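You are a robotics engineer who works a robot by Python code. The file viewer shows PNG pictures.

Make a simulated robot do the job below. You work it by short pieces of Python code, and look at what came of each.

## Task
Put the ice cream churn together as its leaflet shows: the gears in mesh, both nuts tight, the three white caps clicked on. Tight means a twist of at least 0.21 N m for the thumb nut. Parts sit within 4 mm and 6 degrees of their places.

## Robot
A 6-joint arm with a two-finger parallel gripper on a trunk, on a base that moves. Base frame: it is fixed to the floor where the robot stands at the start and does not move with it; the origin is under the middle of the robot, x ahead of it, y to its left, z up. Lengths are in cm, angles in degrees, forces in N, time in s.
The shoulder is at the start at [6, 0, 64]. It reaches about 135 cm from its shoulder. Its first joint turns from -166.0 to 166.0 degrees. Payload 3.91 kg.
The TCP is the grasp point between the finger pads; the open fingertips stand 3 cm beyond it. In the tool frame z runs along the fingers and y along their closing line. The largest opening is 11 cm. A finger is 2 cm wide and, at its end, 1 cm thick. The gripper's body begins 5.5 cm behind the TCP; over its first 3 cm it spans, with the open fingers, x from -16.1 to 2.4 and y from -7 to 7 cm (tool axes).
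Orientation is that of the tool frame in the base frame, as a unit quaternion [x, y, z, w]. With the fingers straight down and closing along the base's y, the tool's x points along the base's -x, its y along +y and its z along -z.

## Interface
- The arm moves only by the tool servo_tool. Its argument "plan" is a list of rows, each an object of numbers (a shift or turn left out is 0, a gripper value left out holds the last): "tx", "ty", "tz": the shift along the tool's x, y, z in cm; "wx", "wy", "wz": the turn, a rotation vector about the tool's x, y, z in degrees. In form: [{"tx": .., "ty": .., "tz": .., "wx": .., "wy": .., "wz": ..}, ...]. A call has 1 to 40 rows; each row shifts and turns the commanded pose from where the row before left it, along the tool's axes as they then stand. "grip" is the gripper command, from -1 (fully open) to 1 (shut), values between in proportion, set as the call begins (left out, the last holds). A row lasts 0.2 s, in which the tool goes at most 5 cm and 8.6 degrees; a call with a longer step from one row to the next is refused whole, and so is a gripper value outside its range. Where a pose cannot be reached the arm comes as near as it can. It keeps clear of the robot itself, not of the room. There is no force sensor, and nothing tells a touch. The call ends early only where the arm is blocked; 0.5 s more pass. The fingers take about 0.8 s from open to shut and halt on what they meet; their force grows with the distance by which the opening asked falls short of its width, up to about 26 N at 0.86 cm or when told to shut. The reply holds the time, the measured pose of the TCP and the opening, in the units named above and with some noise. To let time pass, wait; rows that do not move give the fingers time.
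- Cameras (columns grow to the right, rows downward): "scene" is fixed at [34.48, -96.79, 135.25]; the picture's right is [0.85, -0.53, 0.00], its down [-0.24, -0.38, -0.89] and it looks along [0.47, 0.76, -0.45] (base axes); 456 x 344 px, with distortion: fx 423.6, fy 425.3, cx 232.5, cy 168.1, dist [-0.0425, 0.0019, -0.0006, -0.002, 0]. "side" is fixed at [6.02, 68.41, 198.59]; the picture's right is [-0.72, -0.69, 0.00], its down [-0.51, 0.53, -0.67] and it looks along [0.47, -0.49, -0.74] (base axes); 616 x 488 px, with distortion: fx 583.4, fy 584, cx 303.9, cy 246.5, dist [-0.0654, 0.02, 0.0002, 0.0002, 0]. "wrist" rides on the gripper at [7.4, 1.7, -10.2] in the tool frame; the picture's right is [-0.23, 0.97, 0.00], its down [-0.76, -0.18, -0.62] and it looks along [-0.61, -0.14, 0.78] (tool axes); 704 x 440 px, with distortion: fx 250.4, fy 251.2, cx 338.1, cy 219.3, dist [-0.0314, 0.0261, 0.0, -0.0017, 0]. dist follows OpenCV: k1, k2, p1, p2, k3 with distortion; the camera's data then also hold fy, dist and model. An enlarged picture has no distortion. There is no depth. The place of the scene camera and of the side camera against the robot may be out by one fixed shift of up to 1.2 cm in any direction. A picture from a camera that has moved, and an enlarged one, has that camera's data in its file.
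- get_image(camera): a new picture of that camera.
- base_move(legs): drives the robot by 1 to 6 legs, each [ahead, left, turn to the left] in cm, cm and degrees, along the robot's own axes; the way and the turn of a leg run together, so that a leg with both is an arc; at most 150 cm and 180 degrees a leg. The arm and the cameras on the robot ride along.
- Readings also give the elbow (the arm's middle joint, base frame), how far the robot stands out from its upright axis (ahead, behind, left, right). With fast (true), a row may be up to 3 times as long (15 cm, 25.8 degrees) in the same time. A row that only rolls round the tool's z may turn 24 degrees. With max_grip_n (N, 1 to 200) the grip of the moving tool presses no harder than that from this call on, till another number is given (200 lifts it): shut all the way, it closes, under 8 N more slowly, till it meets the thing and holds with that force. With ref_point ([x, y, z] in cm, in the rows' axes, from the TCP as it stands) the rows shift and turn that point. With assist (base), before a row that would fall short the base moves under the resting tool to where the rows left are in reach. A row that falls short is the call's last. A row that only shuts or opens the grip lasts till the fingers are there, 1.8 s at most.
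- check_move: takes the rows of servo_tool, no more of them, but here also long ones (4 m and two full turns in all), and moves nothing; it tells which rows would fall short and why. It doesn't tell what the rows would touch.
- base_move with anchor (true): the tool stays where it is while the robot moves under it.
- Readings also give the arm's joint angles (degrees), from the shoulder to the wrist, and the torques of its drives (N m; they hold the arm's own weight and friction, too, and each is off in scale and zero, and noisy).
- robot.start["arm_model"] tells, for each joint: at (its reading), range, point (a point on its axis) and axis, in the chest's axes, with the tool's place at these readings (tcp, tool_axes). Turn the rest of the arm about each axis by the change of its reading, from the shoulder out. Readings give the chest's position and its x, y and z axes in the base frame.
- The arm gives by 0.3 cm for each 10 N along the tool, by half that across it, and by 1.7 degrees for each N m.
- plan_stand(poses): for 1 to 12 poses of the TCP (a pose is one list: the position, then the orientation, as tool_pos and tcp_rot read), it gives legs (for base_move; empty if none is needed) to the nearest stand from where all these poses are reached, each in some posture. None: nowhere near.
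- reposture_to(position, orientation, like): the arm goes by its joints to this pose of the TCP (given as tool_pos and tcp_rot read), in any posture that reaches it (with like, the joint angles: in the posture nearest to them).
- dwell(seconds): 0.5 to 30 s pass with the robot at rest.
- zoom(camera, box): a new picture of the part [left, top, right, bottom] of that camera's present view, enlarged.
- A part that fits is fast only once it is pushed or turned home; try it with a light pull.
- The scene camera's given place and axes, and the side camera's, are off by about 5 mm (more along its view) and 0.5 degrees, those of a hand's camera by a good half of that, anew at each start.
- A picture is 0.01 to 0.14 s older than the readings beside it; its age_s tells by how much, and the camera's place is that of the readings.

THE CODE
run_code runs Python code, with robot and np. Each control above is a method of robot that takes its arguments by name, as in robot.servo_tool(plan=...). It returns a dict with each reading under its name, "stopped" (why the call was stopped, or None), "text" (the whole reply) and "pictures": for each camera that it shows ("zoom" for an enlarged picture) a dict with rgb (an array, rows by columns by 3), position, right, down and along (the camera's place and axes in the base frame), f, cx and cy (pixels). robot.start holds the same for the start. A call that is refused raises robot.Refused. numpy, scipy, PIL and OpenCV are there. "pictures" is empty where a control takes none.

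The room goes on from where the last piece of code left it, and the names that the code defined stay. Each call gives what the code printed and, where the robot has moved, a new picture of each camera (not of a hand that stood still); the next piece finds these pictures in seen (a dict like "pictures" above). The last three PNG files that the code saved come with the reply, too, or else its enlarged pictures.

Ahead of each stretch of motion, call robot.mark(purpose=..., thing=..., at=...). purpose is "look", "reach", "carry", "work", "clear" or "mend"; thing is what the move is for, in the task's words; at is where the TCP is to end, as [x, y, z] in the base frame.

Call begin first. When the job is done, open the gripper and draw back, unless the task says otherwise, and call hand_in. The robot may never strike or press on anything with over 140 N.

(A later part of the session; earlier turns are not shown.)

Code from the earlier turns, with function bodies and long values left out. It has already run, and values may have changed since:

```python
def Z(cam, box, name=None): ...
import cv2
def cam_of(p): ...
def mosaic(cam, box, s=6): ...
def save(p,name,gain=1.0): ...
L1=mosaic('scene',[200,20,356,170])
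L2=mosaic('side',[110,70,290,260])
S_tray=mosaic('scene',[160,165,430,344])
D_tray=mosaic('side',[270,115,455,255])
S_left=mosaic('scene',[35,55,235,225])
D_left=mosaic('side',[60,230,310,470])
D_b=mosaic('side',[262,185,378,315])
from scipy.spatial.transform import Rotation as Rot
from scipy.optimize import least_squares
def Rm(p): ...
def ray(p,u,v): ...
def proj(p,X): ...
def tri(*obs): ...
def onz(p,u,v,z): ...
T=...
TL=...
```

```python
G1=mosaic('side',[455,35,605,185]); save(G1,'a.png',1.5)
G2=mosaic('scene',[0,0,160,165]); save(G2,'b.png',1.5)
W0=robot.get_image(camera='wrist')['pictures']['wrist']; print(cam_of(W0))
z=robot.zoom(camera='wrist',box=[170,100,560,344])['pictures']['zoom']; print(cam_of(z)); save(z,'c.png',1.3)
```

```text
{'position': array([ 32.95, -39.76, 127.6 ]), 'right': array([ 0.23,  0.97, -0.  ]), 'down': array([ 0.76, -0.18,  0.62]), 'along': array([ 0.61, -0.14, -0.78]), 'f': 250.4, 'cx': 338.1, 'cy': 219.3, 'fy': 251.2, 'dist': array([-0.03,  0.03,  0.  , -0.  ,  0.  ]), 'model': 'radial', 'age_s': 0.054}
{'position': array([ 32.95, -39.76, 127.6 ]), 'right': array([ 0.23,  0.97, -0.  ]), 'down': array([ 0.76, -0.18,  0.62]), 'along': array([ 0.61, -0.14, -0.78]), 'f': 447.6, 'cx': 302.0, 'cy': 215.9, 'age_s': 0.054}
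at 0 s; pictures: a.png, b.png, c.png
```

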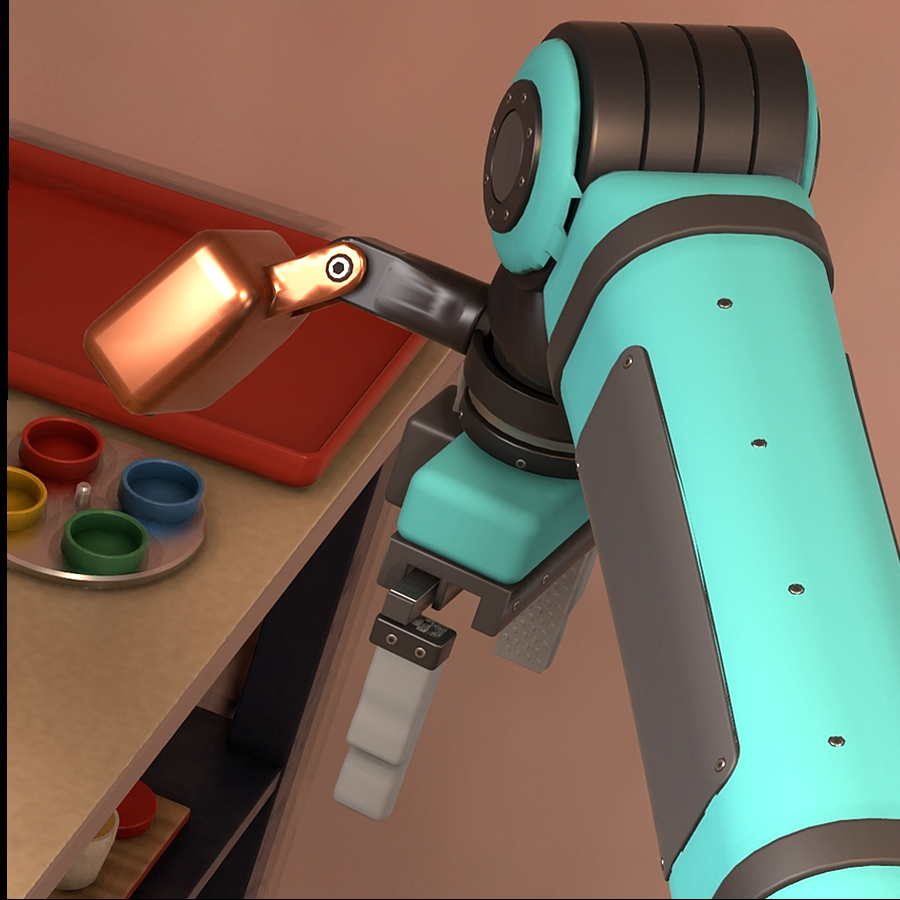

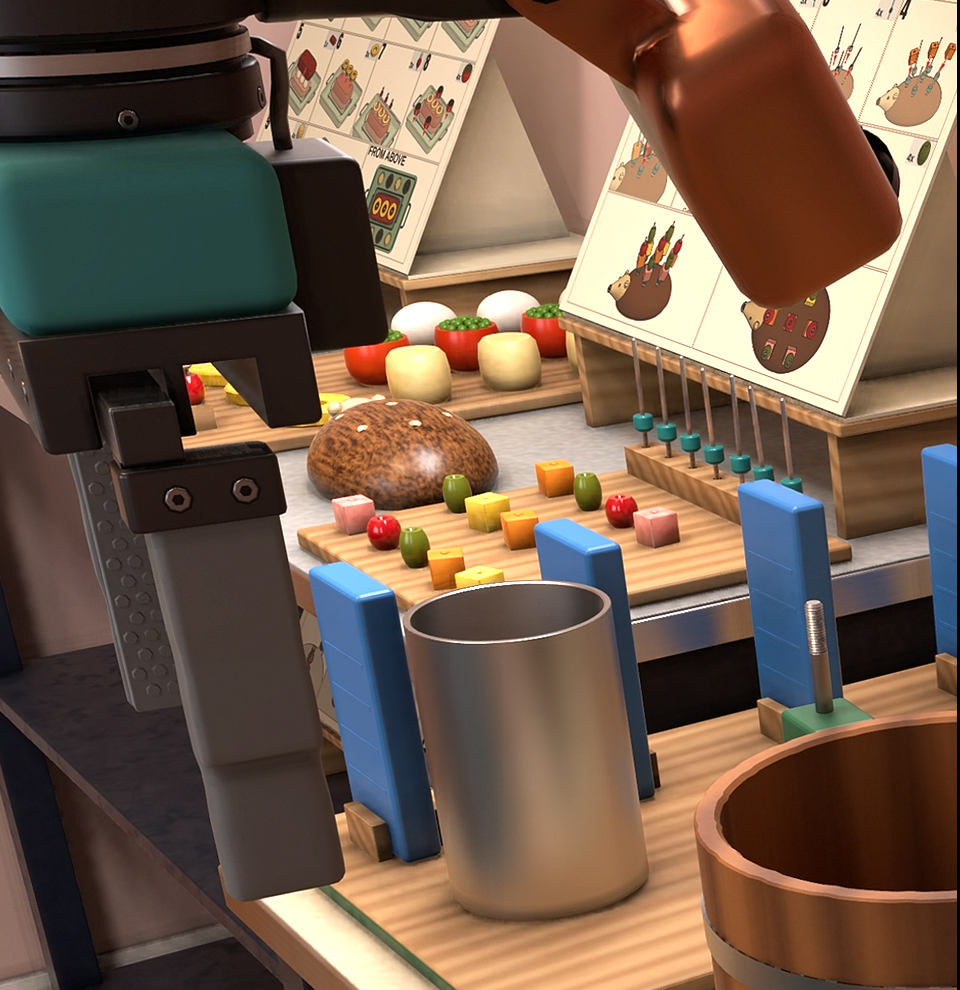

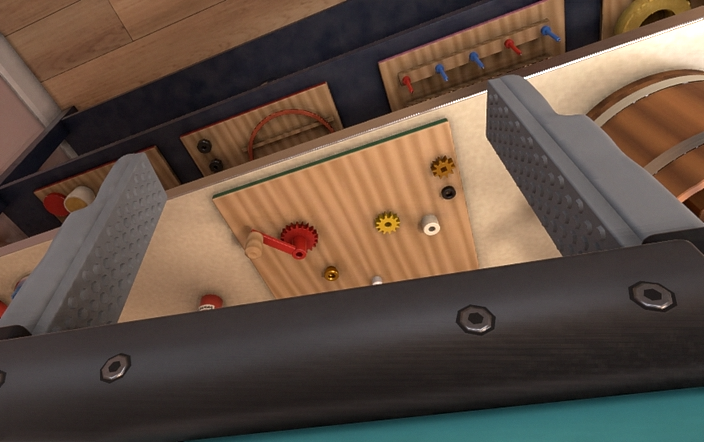

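```python
SC=robot.start['pictures']['scene']; SD=robot.start['pictures']['side']
# table height and edges
print('leaflet corners',[tri((L1,*a),(L2,*b)) for a,b in [((232,57),(17,521)),((890,181),(719,35)),((607,839),(1003,607)),((22,586),(413,1133))]])
for uv in [(650,1215),(1000,1430),(1499,890)]: print('edge',onz(D_left,*uv,79.2))
for uv in [(0,450),(400,125)]: print('wall',onz(D_left,*uv,79.2))
for uv in [(0,100),(120,10)]: print('wall',onz(D_tray,*uv,79.2))
for uv in [(1110,450),(830,800)]: print('edge',onz(D_tray,*uv,79.2))
print('lid',onz(D_left,745,662,82))
print('must',tri((S_tray,1400,607),(D_tray,690,125)),'pep',tri((S_tray,1487,845),(D_tray,866,106)))
print('muddler',tri((SC,436,236),(SD,368,110)))
print('salt',tri((SC,248,159),(SD,264,212)))
# copper box corners
for a,b in [((765,305),(135,412)),((897,230),(85,345))]: print('box',tri((G2,*a),(G1,*b)))
def Rz(psi): return Rot.from_euler('z',psi,degrees=True)
R0=Rot.from_quat([0,1,0,0])
def Rdown(psi): return Rz(psi)*R0
poses=[[62,31.8,95,0],[56.5,41.4,97,9],[93.5,47.4,100,9],[97.8,30.5,106,9],[70.7,-4.4,122,0],[106,-37.8,85,-81],[106,-37.8,95,-81],[100,-46.4,84,0],[99.2,-52.3,83,0],[66.9,-29.5,83,0]]
PL=[list(p[:3])+list(Rdown(p[3]).as_quat()) for p in poses]
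print(robot.plan_stand(poses=PL))
```

```text
leaflet corners [(array([111.08,  22.27, 113.74]), [0.394, 0.394]), (array([117.61, -19.28, 113.54]), [0.266, 0.266]), (array([102.79, -21.37,  87.31]), [0.162, 0.162]), (array([96.25, 19.95, 87.59]), [0.171, 0.171])]
edge [65.06 48.78 79.2 ]
edge [50.16 45.24 79.2 ]
edge [52.06 18.29 79.2 ]
wall [112.25  46.92  79.2 ]
wall [115.55  24.47  79.2 ]
wall [126.  -40.5  79.2]
wall [127.17 -51.3   79.2 ]
edge [ 64.26 -58.99  79.2 ]
edge [ 60.06 -29.87  79.2 ]
lid [79.32 32.63 82.  ]
must (array([ 92.7 , -60.08,  83.96]), [0.134, 0.134]) pep (array([ 86.79, -67.92,  83.91]), [0.243, 0.243])
muddler (array([101.84, -62.18,  88.47]), [0.223, 0.223])
salt (array([94.94, -8.52, 84.58]), [0.125, 0.125])
box (array([ 54.34, -38.38, 123.84]), [0.603, 0.603])
box (array([ 57.34, -38.96, 125.24]), [0.441, 0.441])
{'stopped': None, 'text': 'legs: [[22.5, -7.5, 0.0]]', 'legs': [[22.5, -7.5, 0.0]], 'pictures': {}}
at 0 s; pictures: scene, wrist, side
```

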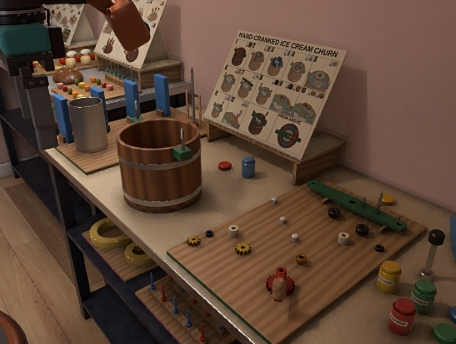

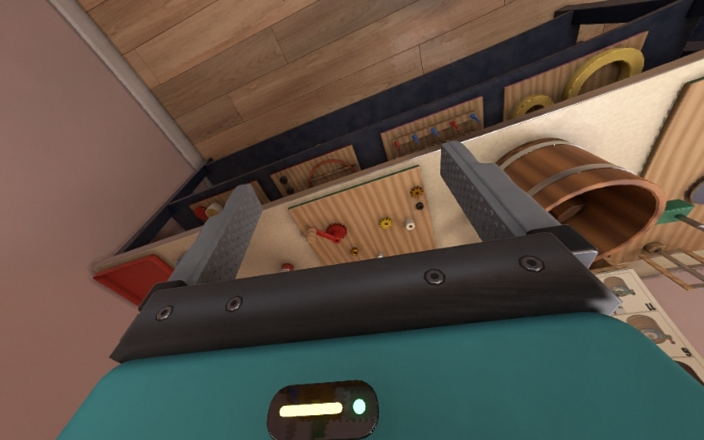

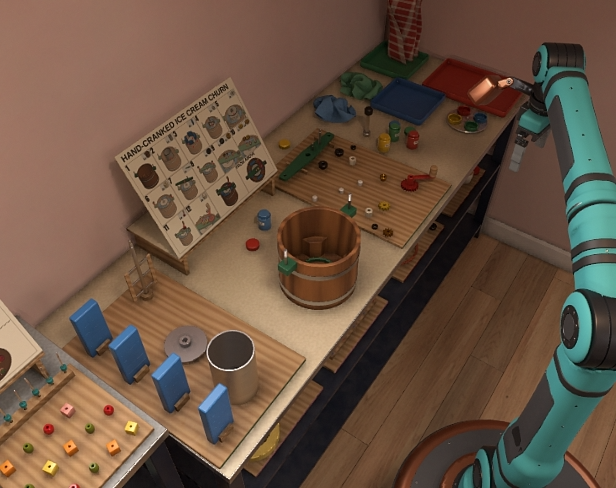

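```python
import inspect
for n in ['servo_tool','check_move','base_move','mark','zoom','dwell']:
    f=getattr(robot,n)
    try: print(n,inspect.signature(f), (f.__doc__ or '')[:300])
    except Exception as e: print(n,e)
AM=robot.start['arm_model']
def fk(q,chest):
    R=np.eye(3); t=np.zeros(3); pts=[]
    for i in range(7):
        a=np.array(AM['axis'][i]); p=np.array(AM['point'][i]); pts.append(R@p+t)
        if np.linalg.norm(a)<.5: continue
        Ri=Rot.from_rotvec(a/np.linalg.norm(a)*np.radians(q[i]-AM['at'][i])).as_matrix()
        t=R@(p-Ri@p)+t; R=R@Ri
    return R@np.array(AM['tcp'])+t+chest, R@np.array(AM['tool_axes']).T, np.array(pts)+chest
def ik(pos,Rt,chest):
    az=np.degrees(np.arctan2(pos[1]-chest[1],pos[0]-chest[0]))
    psi=np.degrees(np.arctan2(-Rt.as_matrix()[1,0],-Rt.as_matrix()[0,0]))
    j6=(az-psi+180)%360-180
    def f(x):
        q=[x[0],x[1],0,x[2],x[3],x[4],x[5]]; p,R,_=fk(q,chest)
        return np.r_[p-pos,30*(Rot.from_matrix(R)*Rt.inv()).as_rotvec()]
    s=least_squares(f,[-az,20,80,0,80,j6]); x=s.x
    return np.array([x[0],x[1],0,x[2],x[3],x[4],x[5]]),np.abs(s.fun).max()
for base in [(17,-7.5),(20,-7.5),(18,-12)]:
    ch=np.array([base[0]+5.7,base[1],64])
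    print(base)
    for p in poses+[[91.4,-25.5,83.5,0],[70.7,-4.4,95,0],[79.3,32.6,84,0]]:
        q,e=ik(np.array(p[:3]),Rdown(p[3]),ch); pts=fk(q,ch)[2]
        print(p,q.round(0),round(e,2),'elbow',pts[3].round(0))
```

```text
servo_tool (**given) 
check_move (**given) 
base_move (**given) 
mark (**given) 
zoom (**given) 
dwell (**given) 
(17, -7.5)
[62, 31.8, 95, 0] [-45.  -3.   0. 106.   0.  77.  45.] 0.0 elbow [ 23.  -6. 124.]
[56.5, 41.4, 97, 9] [-55.   0.   0. 101.   0.  79.  46.] 0.0 elbow [ 25.  -3. 123.]
[93.5, 47.4, 100, 9] [-38.  32.   0.  54.   0.  94.  29.] 0.0 elbow [ 51.  14. 112.]
[97.8, 30.5, 106, 9] [-27.  27.   0.  56.   0.  97.  18.] 0.0 elbow [ 50.   6. 115.]
[70.7, -4.4, 122, 0] [ -3.  -8.   0.  82.   0. 105.   3.] 0.0 elbow [ 19.  -8. 123.]
[106, -37.8, 85, -81] [20. 31.  0. 71.  0. 78. 61.] 0.0 elbow [ 55. -19. 113.]
[106, -37.8, 95, -81] [20. 30.  0. 62.  0. 88. 61.] 0.0 elbow [ 54. -19. 113.]
[100, -46.4, 84, 0] [ 27.  29.   0.  76.   0.  75. -27.] 0.0 elbow [ 52. -22. 114.]
[99.2, -52.3, 83, 0] [ 30.  31.   0.  73.   0.  76. -30.] 0.0 elbow [ 52. -25. 112.]
[66.9, -29.5, 83, 0] [ 26.  -6.   0. 122.   0.  64. -27.] 0.0 elbow [ 21.  -7. 123.]
[91.4, -25.5, 83.5, 0] [ 15.  14.   0.  98.   0.  68. -15.] 0.0 elbow [ 41. -12. 120.]
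[70.7, -4.4, 95, 0] [ -4. -10.   0. 113.   0.  77.   3.] 0.0 elbow [ 16.  -8. 123.]
[79.3, 32.6, 84, 0] [-35.  12.   0. 100.   0.  68.  35.] 0.0 elbow [ 36.   2. 121.]
(20, -7.5)
[62, 31.8, 95, 0] [-47.  -5.   0. 108.   0.  77.  47.] 0.0 elbow [ 25.  -8. 124.]
[56.5, 41.4, 97, 9] [-58.  -1.   0. 102.   0.  79.  48.] 0.0 elbow [ 27.  -5. 123.]
[93.5, 47.4, 100, 9] [-39.  29.   0.  59.   0.  92.  30.] 0.0 elbow [ 51.  13. 114.]
[97.8, 30.5, 106, 9] [-28.  23.   0.  62.   0.  95.  19.] 0.0 elbow [ 50.   5. 117.]
[70.7, -4.4, 122, 0] [ -4. -10.   0.  85.   0. 106.   4.] 0.0 elbow [ 19.  -8. 123.]
[106, -37.8, 85, -81] [21. 28.  0. 76.  0. 76. 60.] 0.0 elbow [ 55. -19. 114.]
[106, -37.8, 95, -81] [21. 27.  0. 67.  0. 86. 60.] 0.0 elbow [ 55. -18. 115.]
[100, -46.4, 84, 0] [ 28.  26.   0.  80.   0.  74. -28.] 0.0 elbow [ 52. -21. 115.]
[99.2, -52.3, 83, 0] [ 31.  29.   0.  77.   0.  74. -31.] 0.0 elbow [ 53. -24. 114.]
[66.9, -29.5, 83, 0] [ 28.  -9.   0. 125.   0.  64. -28.] 0.0 elbow [ 22.  -5. 123.]
[91.4, -25.5, 83.5, 0] [ 15.  11.   0. 102.   0.  67. -15.] 0.0 elbow [ 41. -12. 121.]
[70.7, -4.4, 95, 0] [ -4. -13.   0. 116.   0.  78.   4.] 0.0 elbow [ 16.  -8. 123.]
[79.3, 32.6, 84, 0] [-37.  10.   0. 103.   0.  67.  37.] 0.0 elbow [ 37.   2. 122.]
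(18, -12)
[62, 31.8, 95, 0] [-49.  -1.   0. 104.   0.  77.  49.] 0.0 elbow [ 26.  -9. 123.]
[56.5, 41.4, 97, 9] [-58.   3.   0.  97.   0.  79.  49.] 0.0 elbow [ 28.  -5. 123.]
[93.5, 47.4, 100, 9] [-40.  35.   0.  49.   0.  96.  31.] 0.0 elbow [ 52.  13. 110.]
[97.8, 30.5, 106, 9] [-30.  28.   0.  54.   0.  98.  21.] 0.0 elbow [ 51.   4. 114.]
[70.7, -4.4, 122, 0] [ -9.  -8.   0.  83.   0. 106.   9.] 0.0 elbow [ 20. -12. 123.]
[106, -37.8, 85, -81] [17. 28.  0. 76.  0. 76. 64.] 0.0 elbow [ 54. -22. 114.]
[106, -37.8, 95, -81] [17. 28.  0. 66.  0. 86. 64.] 0.0 elbow [ 54. -21. 114.]
[100, -46.4, 84, 0] [ 24.  26.   0.  80.   0.  74. -24.] 0.0 elbow [ 51. -24. 115.]
[99.2, -52.3, 83, 0] [ 28.  28.   0.  78.   0.  74. -28.] 0.0 elbow [ 52. -27. 114.]
[66.9, -29.5, 83, 0] [ 22.  -9.   0. 125.   0.  64. -22.] 0.0 elbow [ 19. -10. 123.]
[91.4, -25.5, 83.5, 0] [ 11.  12.   0. 101.   0.  67. -11.] 0.0 elbow [ 40. -15. 121.]
[70.7, -4.4, 95, 0] [ -9. -11.   0. 114.   0.  77.   9.] 0.0 elbow [ 17. -13. 123.]
[79.3, 32.6, 84, 0] [-39.  14.   0.  98.   0.  68.  38.] 0.0 elbow [ 38.  -0. 120.]
at 0 s; pictures: none, as the robot has not moved
```

```python
def mosaic(cam, box, s=6):
    """stitch undistorted zooms into one virtual pinhole picture at s x"""
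    P=robot.start['pictures'][cam]; H,W=P['rgb'].shape[:2]
    bw,bh=W/s,H/s
    l,t,r,b=[float(v) for v in box]
    nx=max(1,int(np.ceil((r-l-bw)/(bw*0.85)))+1); ny=max(1,int(np.ceil((b-t-bh)/(bh*0.85)))+1)
    F=P['f']*s
    outW,outH=int((r-l)*s),int((b-t)*s)
    cx=(P['cx']-l)*s; cy=(P['cy']-t)*s
    out=np.zeros((outH,outW,3),np.float32); wt=np.zeros((outH,outW),np.float32)
    for i in range(nx):
        for j in range(ny):
            x0=l+(r-l-bw)*(i/(nx-1) if nx>1 else .5); y0=t+(b-t-bh)*(j/(ny-1) if ny>1 else .5)
            x0=min(max(x0,0),W-bw); y0=min(max(y0,0),H-bh)
            p=robot.zoom(camera=cam,box=[x0,y0,x0+bw,y0+bh])['pictures']['zoom']
            k=F/p['f']
            M=np.array([[k,0,cx-k*p['cx']],[0,k,cy-k*p['cy']]])
            im=cv2.warpAffine(p['rgb'].astype(np.float32),M,(outW,outH),flags=cv2.INTER_CUBIC)
            m=np.zeros(p['rgb'].shape[:2],np.float32); m[3:-3,3:-3]=1
            m=cv2.warpAffine(m,M,(outW,outH))
            out+=im*m[...,None]; wt+=m
    out=np.clip(out/np.maximum(wt,1e-3)[...,None],0,255).astype(np.uint8)
    q=cam_of(p); q.update(f=F,cx=cx,cy=cy,rgb=out,cam=cam)
    return q
for p in (S_tray,S_left,L1,G2): p['cam']='scene'
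for p in (D_tray,D_left,D_b,L2,G1): p['cam']='side'
Wa=mosaic('wrist',[200,125,520,275]); save(Wa,'a.png',1.3)
Wa2=mosaic('wrist',[480,120,704,300]); save(Wa2,'b.png',1.3)
np.set_printoptions(precision=4); print(cam_of(Wa)); print(repr(robot.start['tool_pos']),repr(robot.start['tcp_rot'])); np.set_printoptions(precision=2)
```

```text
{'position': array([ 32.95, -39.76, 127.6 ]), 'right': array([ 0.2274,  0.9738, -0.0001]), 'down': array([ 0.762 , -0.1778,  0.6226]), 'along': array([ 0.6063, -0.1417, -0.7825]), 'f': 1502.4, 'cx': 828.6000000000001, 'cy': 565.8000000000001, 'age_s': 0.054, 'cam': 'wrist'}
[40.36, -41.52, 117.45] [0.0, 1.0, 0.001, 0.0]
at 0 s; pictures: a.png, b.png
```

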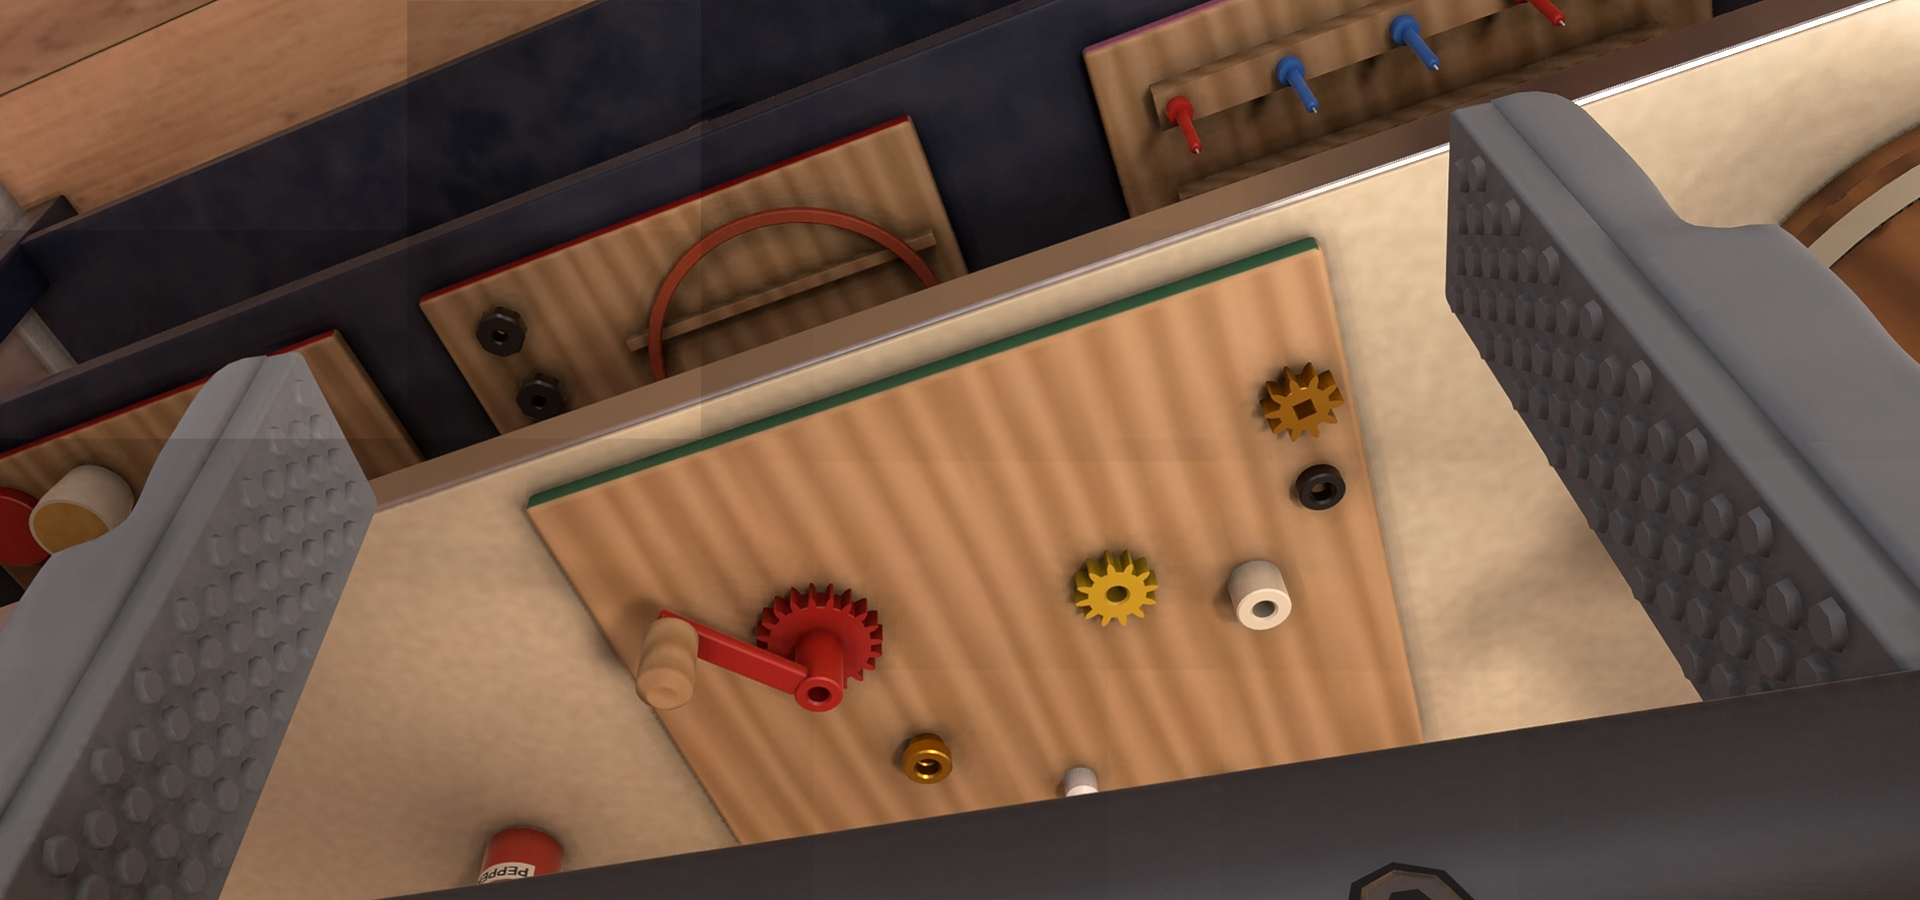

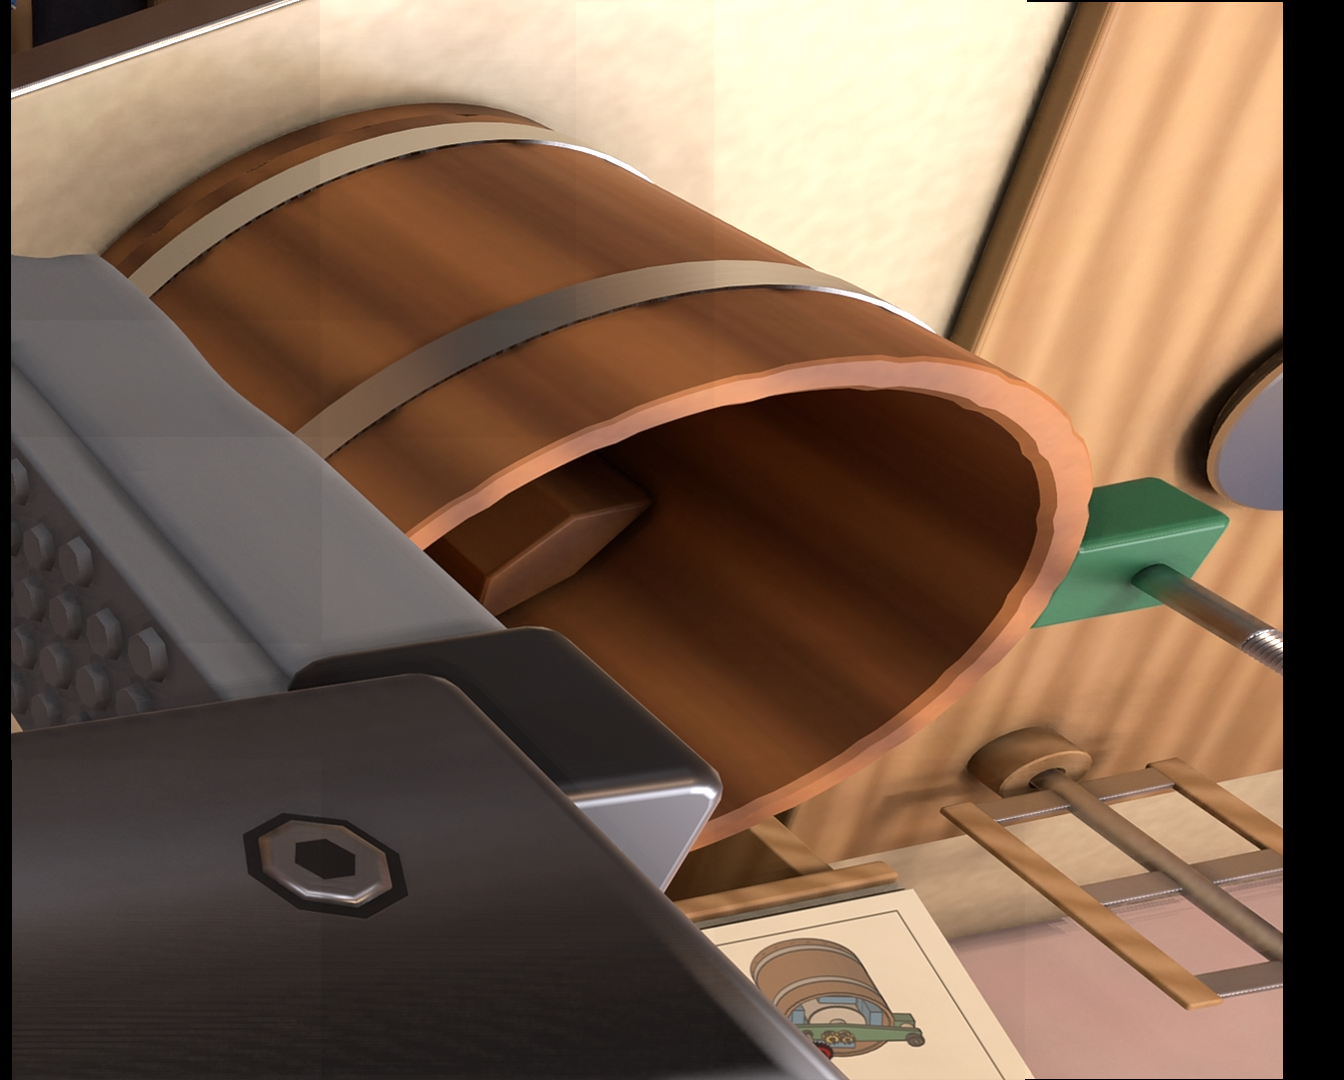

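```python
ST={}; LOG=[]
def upd(r):
    ST['pos']=np.array(r['tool_pos'],float); ST['R']=Rot.from_quat(r['tcp_rot']); ST['w']=r['width']; ST['q']=r['joint angles']; ST['tau']=r['joint torques']; ST['t']=r['time']; ST['r']=r
    LOG.append({k:r[k] for k in r if k not in('pictures','text')})
def yaw_of(R):
    M=R.as_matrix(); return np.degrees(np.arctan2(-M[1,0],-M[0,0]))
def show(tag=''):
    tilt=(ST['R']*Rdown(yaw_of(ST['R'])).inv()).as_rotvec(degrees=True)
    print(tag,'t',ST['t'],'pos',ST['pos'],'yaw %.2f'%yaw_of(ST['R']),'tilt',tilt[:2],'w',ST['w'],'stopped',ST['r']['stopped'],'tau',ST['tau'])
upd(robot.start); Wa['st']=dict(ST); Wa2['st']=dict(ST)
robot.mark(purpose='reach',thing='the can (base to the bench first)',at=[57.4,-50.5,117.5])
r=robot.base_move(legs=[[17,-9,0]]); upd(r); print(r['text'])
Wb=mosaic('wrist',[150,100,704,290]); Wb['st']=dict(ST); save(cv2.resize(Wb['rgb'],None,fx=.6,fy=.6,interpolation=cv2.INTER_AREA),'a.png',1.3)
np.set_printoptions(precision=4); print(cam_of(Wb)['position'],Rm(Wb)); np.set_printoptions(precision=2)
```

```text
time: 1.9
tool_pos: [57.44, -50.4, 117.34]
tcp_rot: [0.0, 1.0, 0.001, -0.001]
width: 11.0
joint angles: [50.4, -3.8, 0.0, 83.1, 0.0, 100.7, -50.4]
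joint torques: [-0.52, -22.36, 0.38, -24.22, 0.13, 0.02, 0.02]
elbow: [23.38, -10.04, 123.69]
robot x, y, heading: [17.12, -8.98, 0.1]
stands out: [56.7, 30.5, 30.5, 48.5]
chest position: [23.29, -9.09, 63.93]
chest axes: [[1.0, 0.0001, -0.0021], [-0.0001, 1.0, 0.0014], [0.0021, -0.0014, 1.0]]
[ 50.06 -48.69 127.62] [[ 0.2273  0.9738  0.0018]
 [ 0.7626 -0.1791  0.6216]
 [ 0.6057 -0.1399 -0.7833]]
at 2 s; pictures: scene, wrist, side, a.png
```

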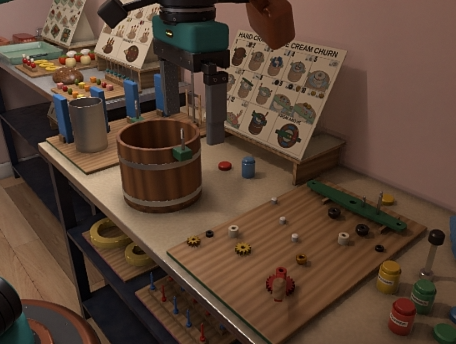

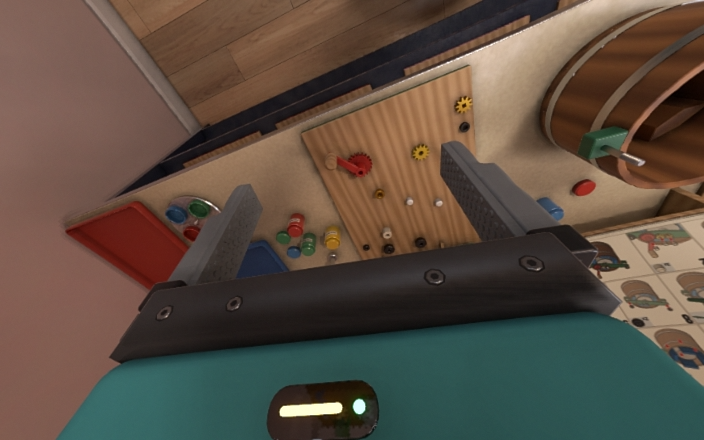

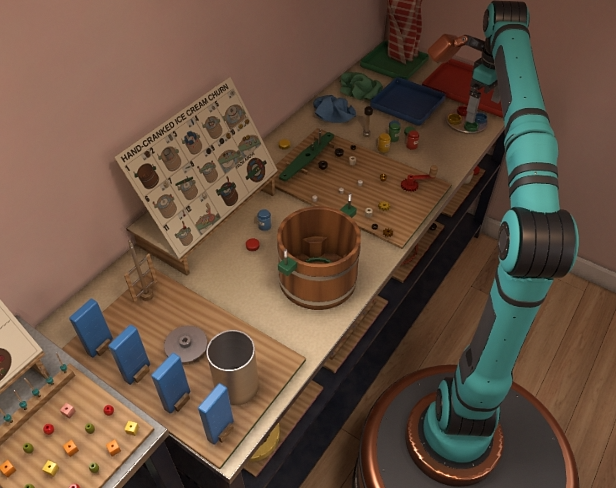

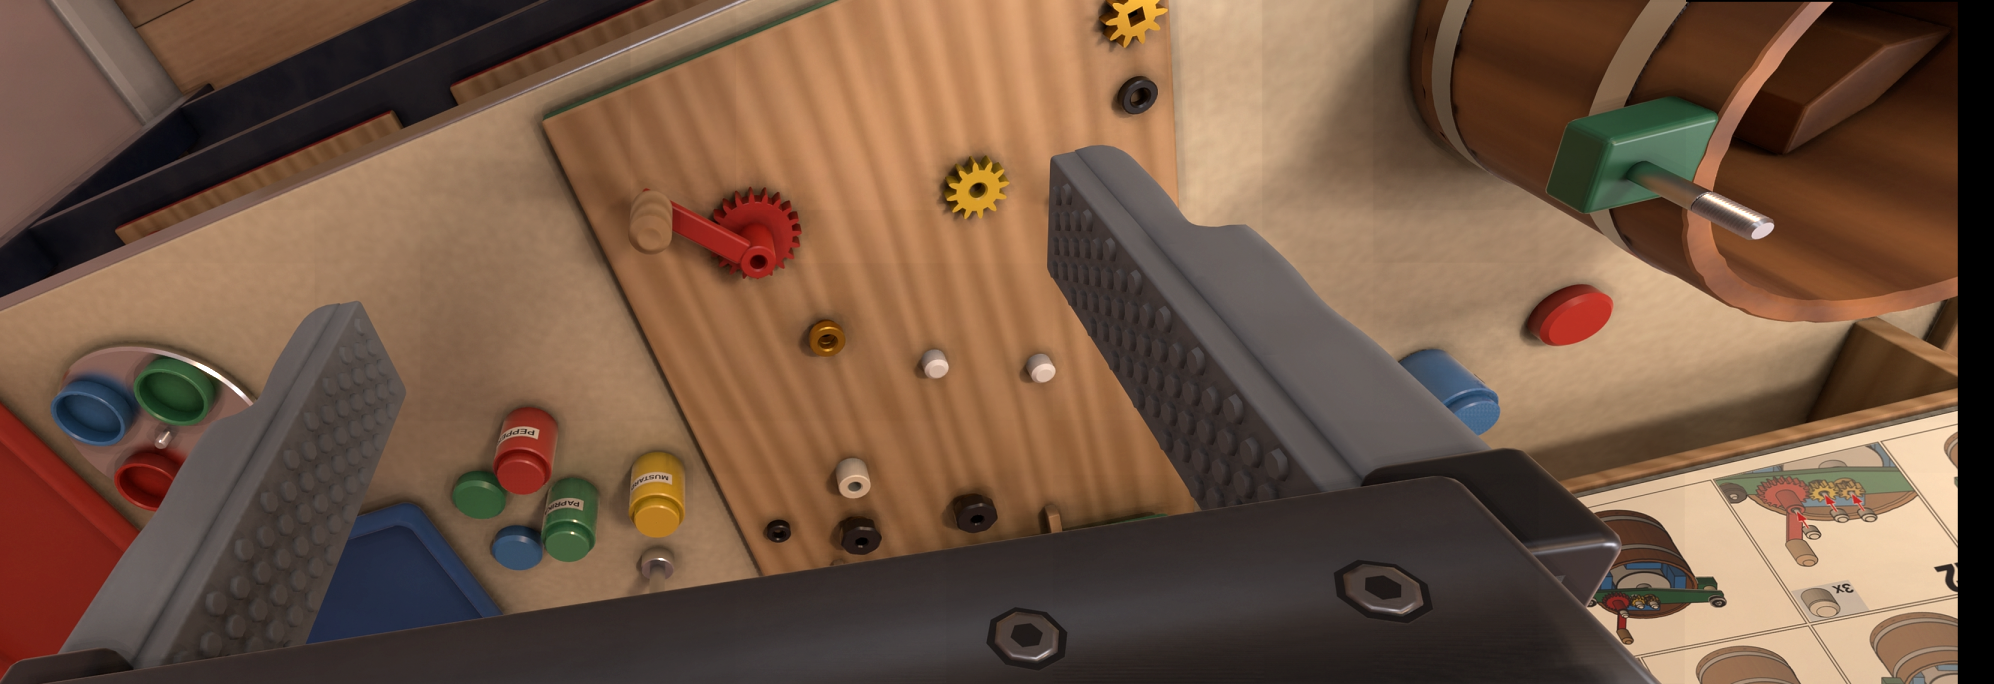

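```python
G3=mosaic('scene',[95,0,300,160]); G3['st']=dict(ST)
G4=mosaic('side',[425,20,530,135]); G4['st']=dict(ST)
Wb2=mosaic('wrist',[400,40,520,140]); Wb2['st']=dict(ST)
# nominal wrist camera in the tool frame
Rc0=Rot.from_matrix(Rm(Wa).T)
print(np.round((R0.inv()*Rc0).as_matrix().T,4))
a=np.array([0,0,2.5])-np.array([7.4,1.7,-10.2]); print(a/np.linalg.norm(a))
def path(wps,start=None,v=4.2,w=7.5,acc=1.1,blend=5.0,vend=0.35,v0=0.0):
    """wps: (x,y,z,yaw[,blend]); returns list of poses (x,y,z,yaw) at 0.2 s"""
    P=[np.array(CMD['p'] if start is None else start,float)]+[np.array(q[:4],float) for q in wps]
    B=[0]+[(q[4] if len(q)>4 else blend) for q in wps]
    pts=[P[0]]
    for i in range(1,len(P)-1):
        d0=np.linalg.norm((P[i]-P[i-1])[:3]); d1=np.linalg.norm((P[i+1]-P[i])[:3])
        f0=min(B[i]/max(d0,1e-6),0.5 if i>1 else 0.95); f1=min(B[i]/max(d1,1e-6),0.5 if i<len(P)-2 else 0.95)
        a=P[i]+(P[i-1]-P[i])*f0; b=P[i]+(P[i+1]-P[i])*f1
        pts+=list(np.linspace(pts[-1],a,60)[1:])
        for t in np.linspace(0,1,60)[1:]: pts.append((1-t)**2*a+2*t*(1-t)*P[i]+t*t*b)
    pts+=list(np.linspace(pts[-1],P[-1],60)[1:]); pts=np.array(pts)
    d=np.diff(pts,axis=0); ds=np.maximum(np.linalg.norm(d[:,:3],axis=1),np.abs(d[:,3])*v/w)
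    keep=np.r_[True,ds>1e-9]; pts=pts[keep]; s=np.r_[0,np.cumsum(ds[ds>1e-9])]
    if len(s)<2: return []
    S=np.linspace(0,s[-1],800); Q=np.stack([np.interp(S,s,pts[:,k]) for k in range(4)],1); h=S[1]
    Tn=np.gradient(Q[:,:3],h,axis=0); kap=np.linalg.norm(np.gradient(Tn,h,axis=0),axis=1)
    kap=np.convolve(kap,np.ones(15)/15,'same')
    vm=np.minimum(v,np.maximum(np.sqrt(1.3*acc/np.maximum(kap,1e-6)),0.6)); vm[0]=min(vm[0],max(v0,0.25)); vm[-1]=min(vm[-1],vend)
    for i in range(1,len(S)): vm[i]=min(vm[i],np.sqrt(vm[i-1]**2+2*acc*h))
    for i in range(len(S)-2,-1,-1): vm[i]=min(vm[i],np.sqrt(vm[i+1]**2+2*acc*h))
    t=np.r_[0,np.cumsum(2*h/(vm[1:]+vm[:-1]))]; n=max(1,int(np.ceil(t[-1])))
    tt=np.linspace(0,t[-1],n+1)[1:]
    return list(np.stack([np.interp(tt,t,Q[:,k]) for k in range(4)],1))
def line(to,step,start=None,wstep=7.5):
    a=np.array(CMD['p'] if start is None else start,float); b=np.array(to,float)
    n=max(1,int(np.ceil(max(np.linalg.norm((b-a)[:3])/step,abs(b[3]-a[3])/wstep)-1e-6)))
    return list(np.linspace(a,b,n+1)[1:])
def Rof(q,tilt): return Rot.from_rotvec([tilt[0],tilt[1],0],degrees=True)*Rdown(q[3])
def rows_of(poses,tilt=None):
    p=CMD['p'][:3].copy(); R=Rof(CMD['p'],CMD['tilt']); rows=[]
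    t0=np.array(CMD['tilt'],float); t1=t0 if tilt is None else np.array(tilt,float)
    for i,q in enumerate(poses):
        Rn=Rof(q,t0+(t1-t0)*min(1,(i+1)/max(1,0.7*len(poses))))
        d=R.inv().apply(np.array(q[:3])-p); wv=(R.inv()*Rn).as_rotvec(degrees=True)
        row={k:round(float(x),4) for k,x in zip(['tx','ty','tz','wx','wy','wz'],np.r_[d,wv]) if abs(x)>5e-5}
        rows.append(row if row else {'tz':0.0}); p=np.array(q[:3],float); R=Rn
    return rows,t1
def gval(w): return float(np.clip(1-2*w/11.,-1,1))
RCT=R0.inv()*Rc0; PCT=np.array([7.4,1.7,-10.2])
def toolpose(p):
    R=Rot.from_matrix(Rm(p).T)*RCT.inv(); return np.array(p['position'])-R.apply(PCT),R
print(toolpose(Wa)[0],toolpose(Wb)[0],(toolpose(Wb)[1]*R0.inv()).as_rotvec(degrees=True))
CMD={'p':np.r_[toolpose(Wb)[0],0.0],'tilt':np.zeros(2)}
ps=path([(61,-5,116,0)]); rows,_=rows_of(ps); print(len(rows),rows[:3])
print(robot.check_move(plan=rows)['text'])
try: print(robot.check_move(plan=[{'tz':0.5,'grip':-0.5}])['text'])
except Exception as e: print('ERR',e)
```

```text
[[-0.23  0.97  0.  ]
 [-0.76 -0.18 -0.62]
 [-0.61 -0.14  0.78]]
[-0.5  -0.11  0.86]
[ 40.35 -41.46 117.4 ] [ 57.45 -50.37 117.41] [0.12 0.05 0.01]
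15 [{'tx': -0.0564, 'ty': 0.7215, 'tz': 0.0224}, {'tx': -0.1325, 'ty': 1.6941, 'tz': 0.0527}, {'tx': -0.2086, 'ty': 2.6672, 'tz': 0.0829}]
every row is in reach
ERR a row must be an object with the names that the interface gives
at 2 s; pictures: scene, wrist, side, 166_zoom.png, 167_zoom.png, 168_zoom.png
```

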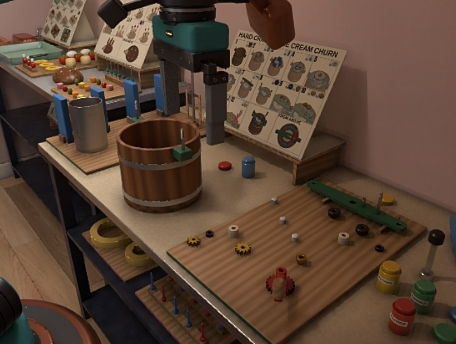

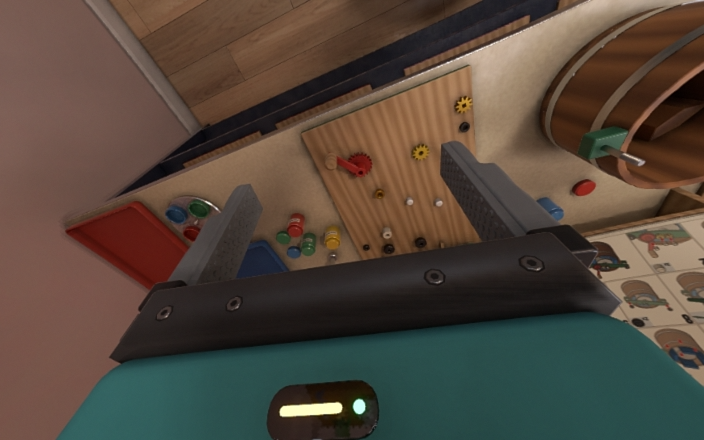

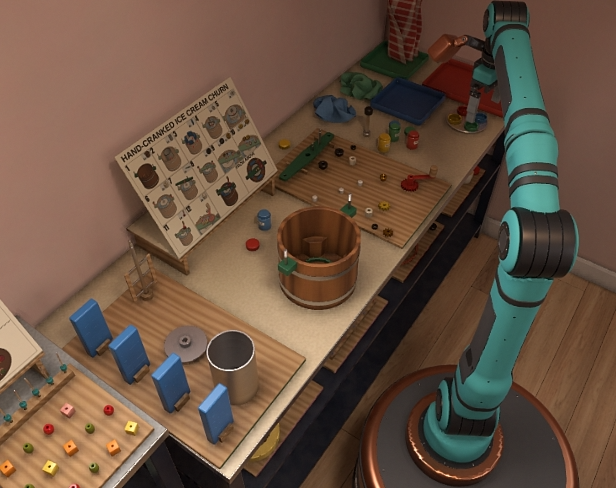

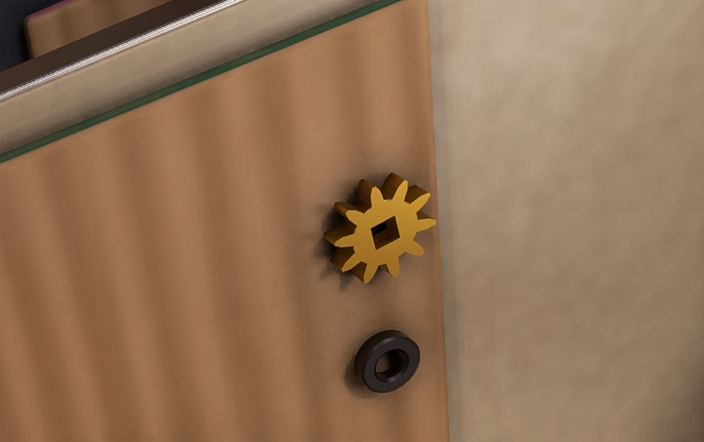

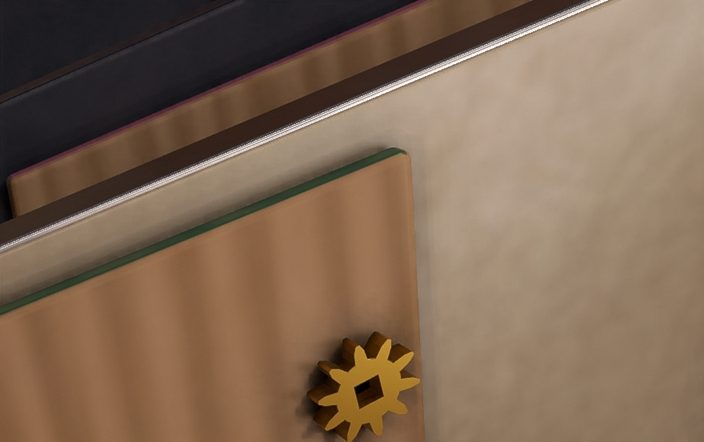

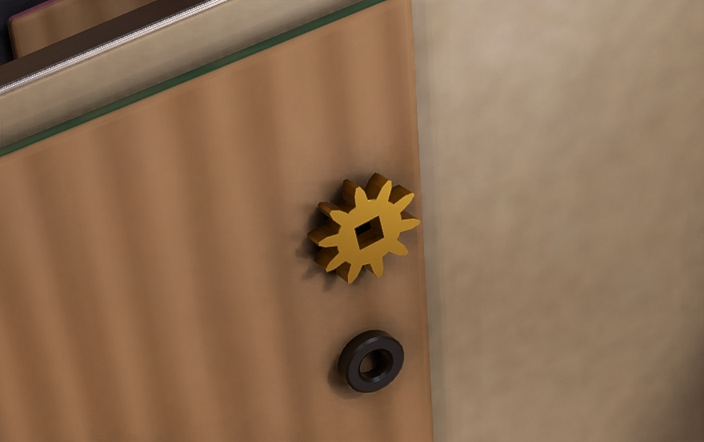

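```python
HIST=[]
def run(poses,grip=None,tilt=None,quiet=False,**kw):
    """poses -> servo rows; grip is an opening in cm"""
    rows,t1=rows_of(poses,tilt)
    assert len(rows)<=40,len(rows)
    if grip is not None: kw['grip']=gval(grip)
    r=robot.servo_tool(plan=rows,**kw); upd(r)
    CMD['p']=np.array(poses[-1],float); CMD['tilt']=t1
    w=r['pictures'].get('wrist')
    if w is not None:
        pc,Rc=toolpose(w); ST['cpos']=pc; ST['cR']=Rc
        e=(Rc*Rof(CMD['p'],t1).inv()).as_rotvec(degrees=True)
    else: pc=None; e=None
    HIST.append(dict(cmd=CMD['p'].copy(),tilt=t1.copy(),pos=ST['pos'].copy(),cpos=pc,e=e,w=ST['w'],tau=ST['tau'],t=ST['t']))
    if not quiet or r['stopped']:
        print('t %.1f'%ST['t'],'cmd',CMD['p'],'read-cmd',ST['pos']-CMD['p'][:3],'cam-cmd',None if pc is None else pc-CMD['p'][:3],'rot',e,'w',ST['w'],'tau',np.array(ST['tau'])[[0,1,3,4,5,6]],'STOPPED '+str(r['stopped']) if r['stopped'] else '')
    return r
def snap(cam,box,s=6):
    q=mosaic(cam,box,s); q['st']=dict(ST); q['cmd']=CMD['p'].copy(); return q
def small(p,f): return cv2.resize(p['rgb'] if isinstance(p,dict) else p,None,fx=f,fy=f,interpolation=cv2.INTER_AREA if f<1 else cv2.INTER_CUBIC)
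robot.mark(purpose='reach',thing='the can',at=[62,31.8,95])
r=run(path([(65.5,-4.5,115,0)]))
print(r['text'])
Wc=snap('wrist',[0,0,704,290]); save(small(Wc,.45),'a.png',1.4)
```

```text
t 6.1 cmd [ 65.5  -4.5 115.    0. ] read-cmd [-0.08  0.04  0.28] cam-cmd None rot None w 11.0 tau [  0.34  -9.63 -24.83   0.05  -0.22  -0.02] 
time: 6.1
tool_pos: [65.42, -4.46, 115.28]
tcp_rot: [0.0, 1.0, 0.001, -0.001]
width: 11.0
joint angles: [-6.0, -15.0, 0.0, 95.7, 0.1, 99.3, 6.0]
joint torques: [0.34, -9.63, 0.19, -24.83, 0.05, -0.22, -0.02]
elbow: [12.13, -9.98, 122.47]
joints allow a turn about the tool's z of: [160.0, -170.0]
robot x, y, heading: [17.12, -8.98, 0.1]
stands out: [64.7, 30.5, 30.5, 30.5]
chest position: [23.09, -8.96, 63.87]
chest axes: [[1.0, 0.0001, -0.0016], [-0.0001, 1.0, -0.0001], [0.0016, 0.0001, 1.0]]
at 6 s; pictures: scene, wrist, side, a.png
```

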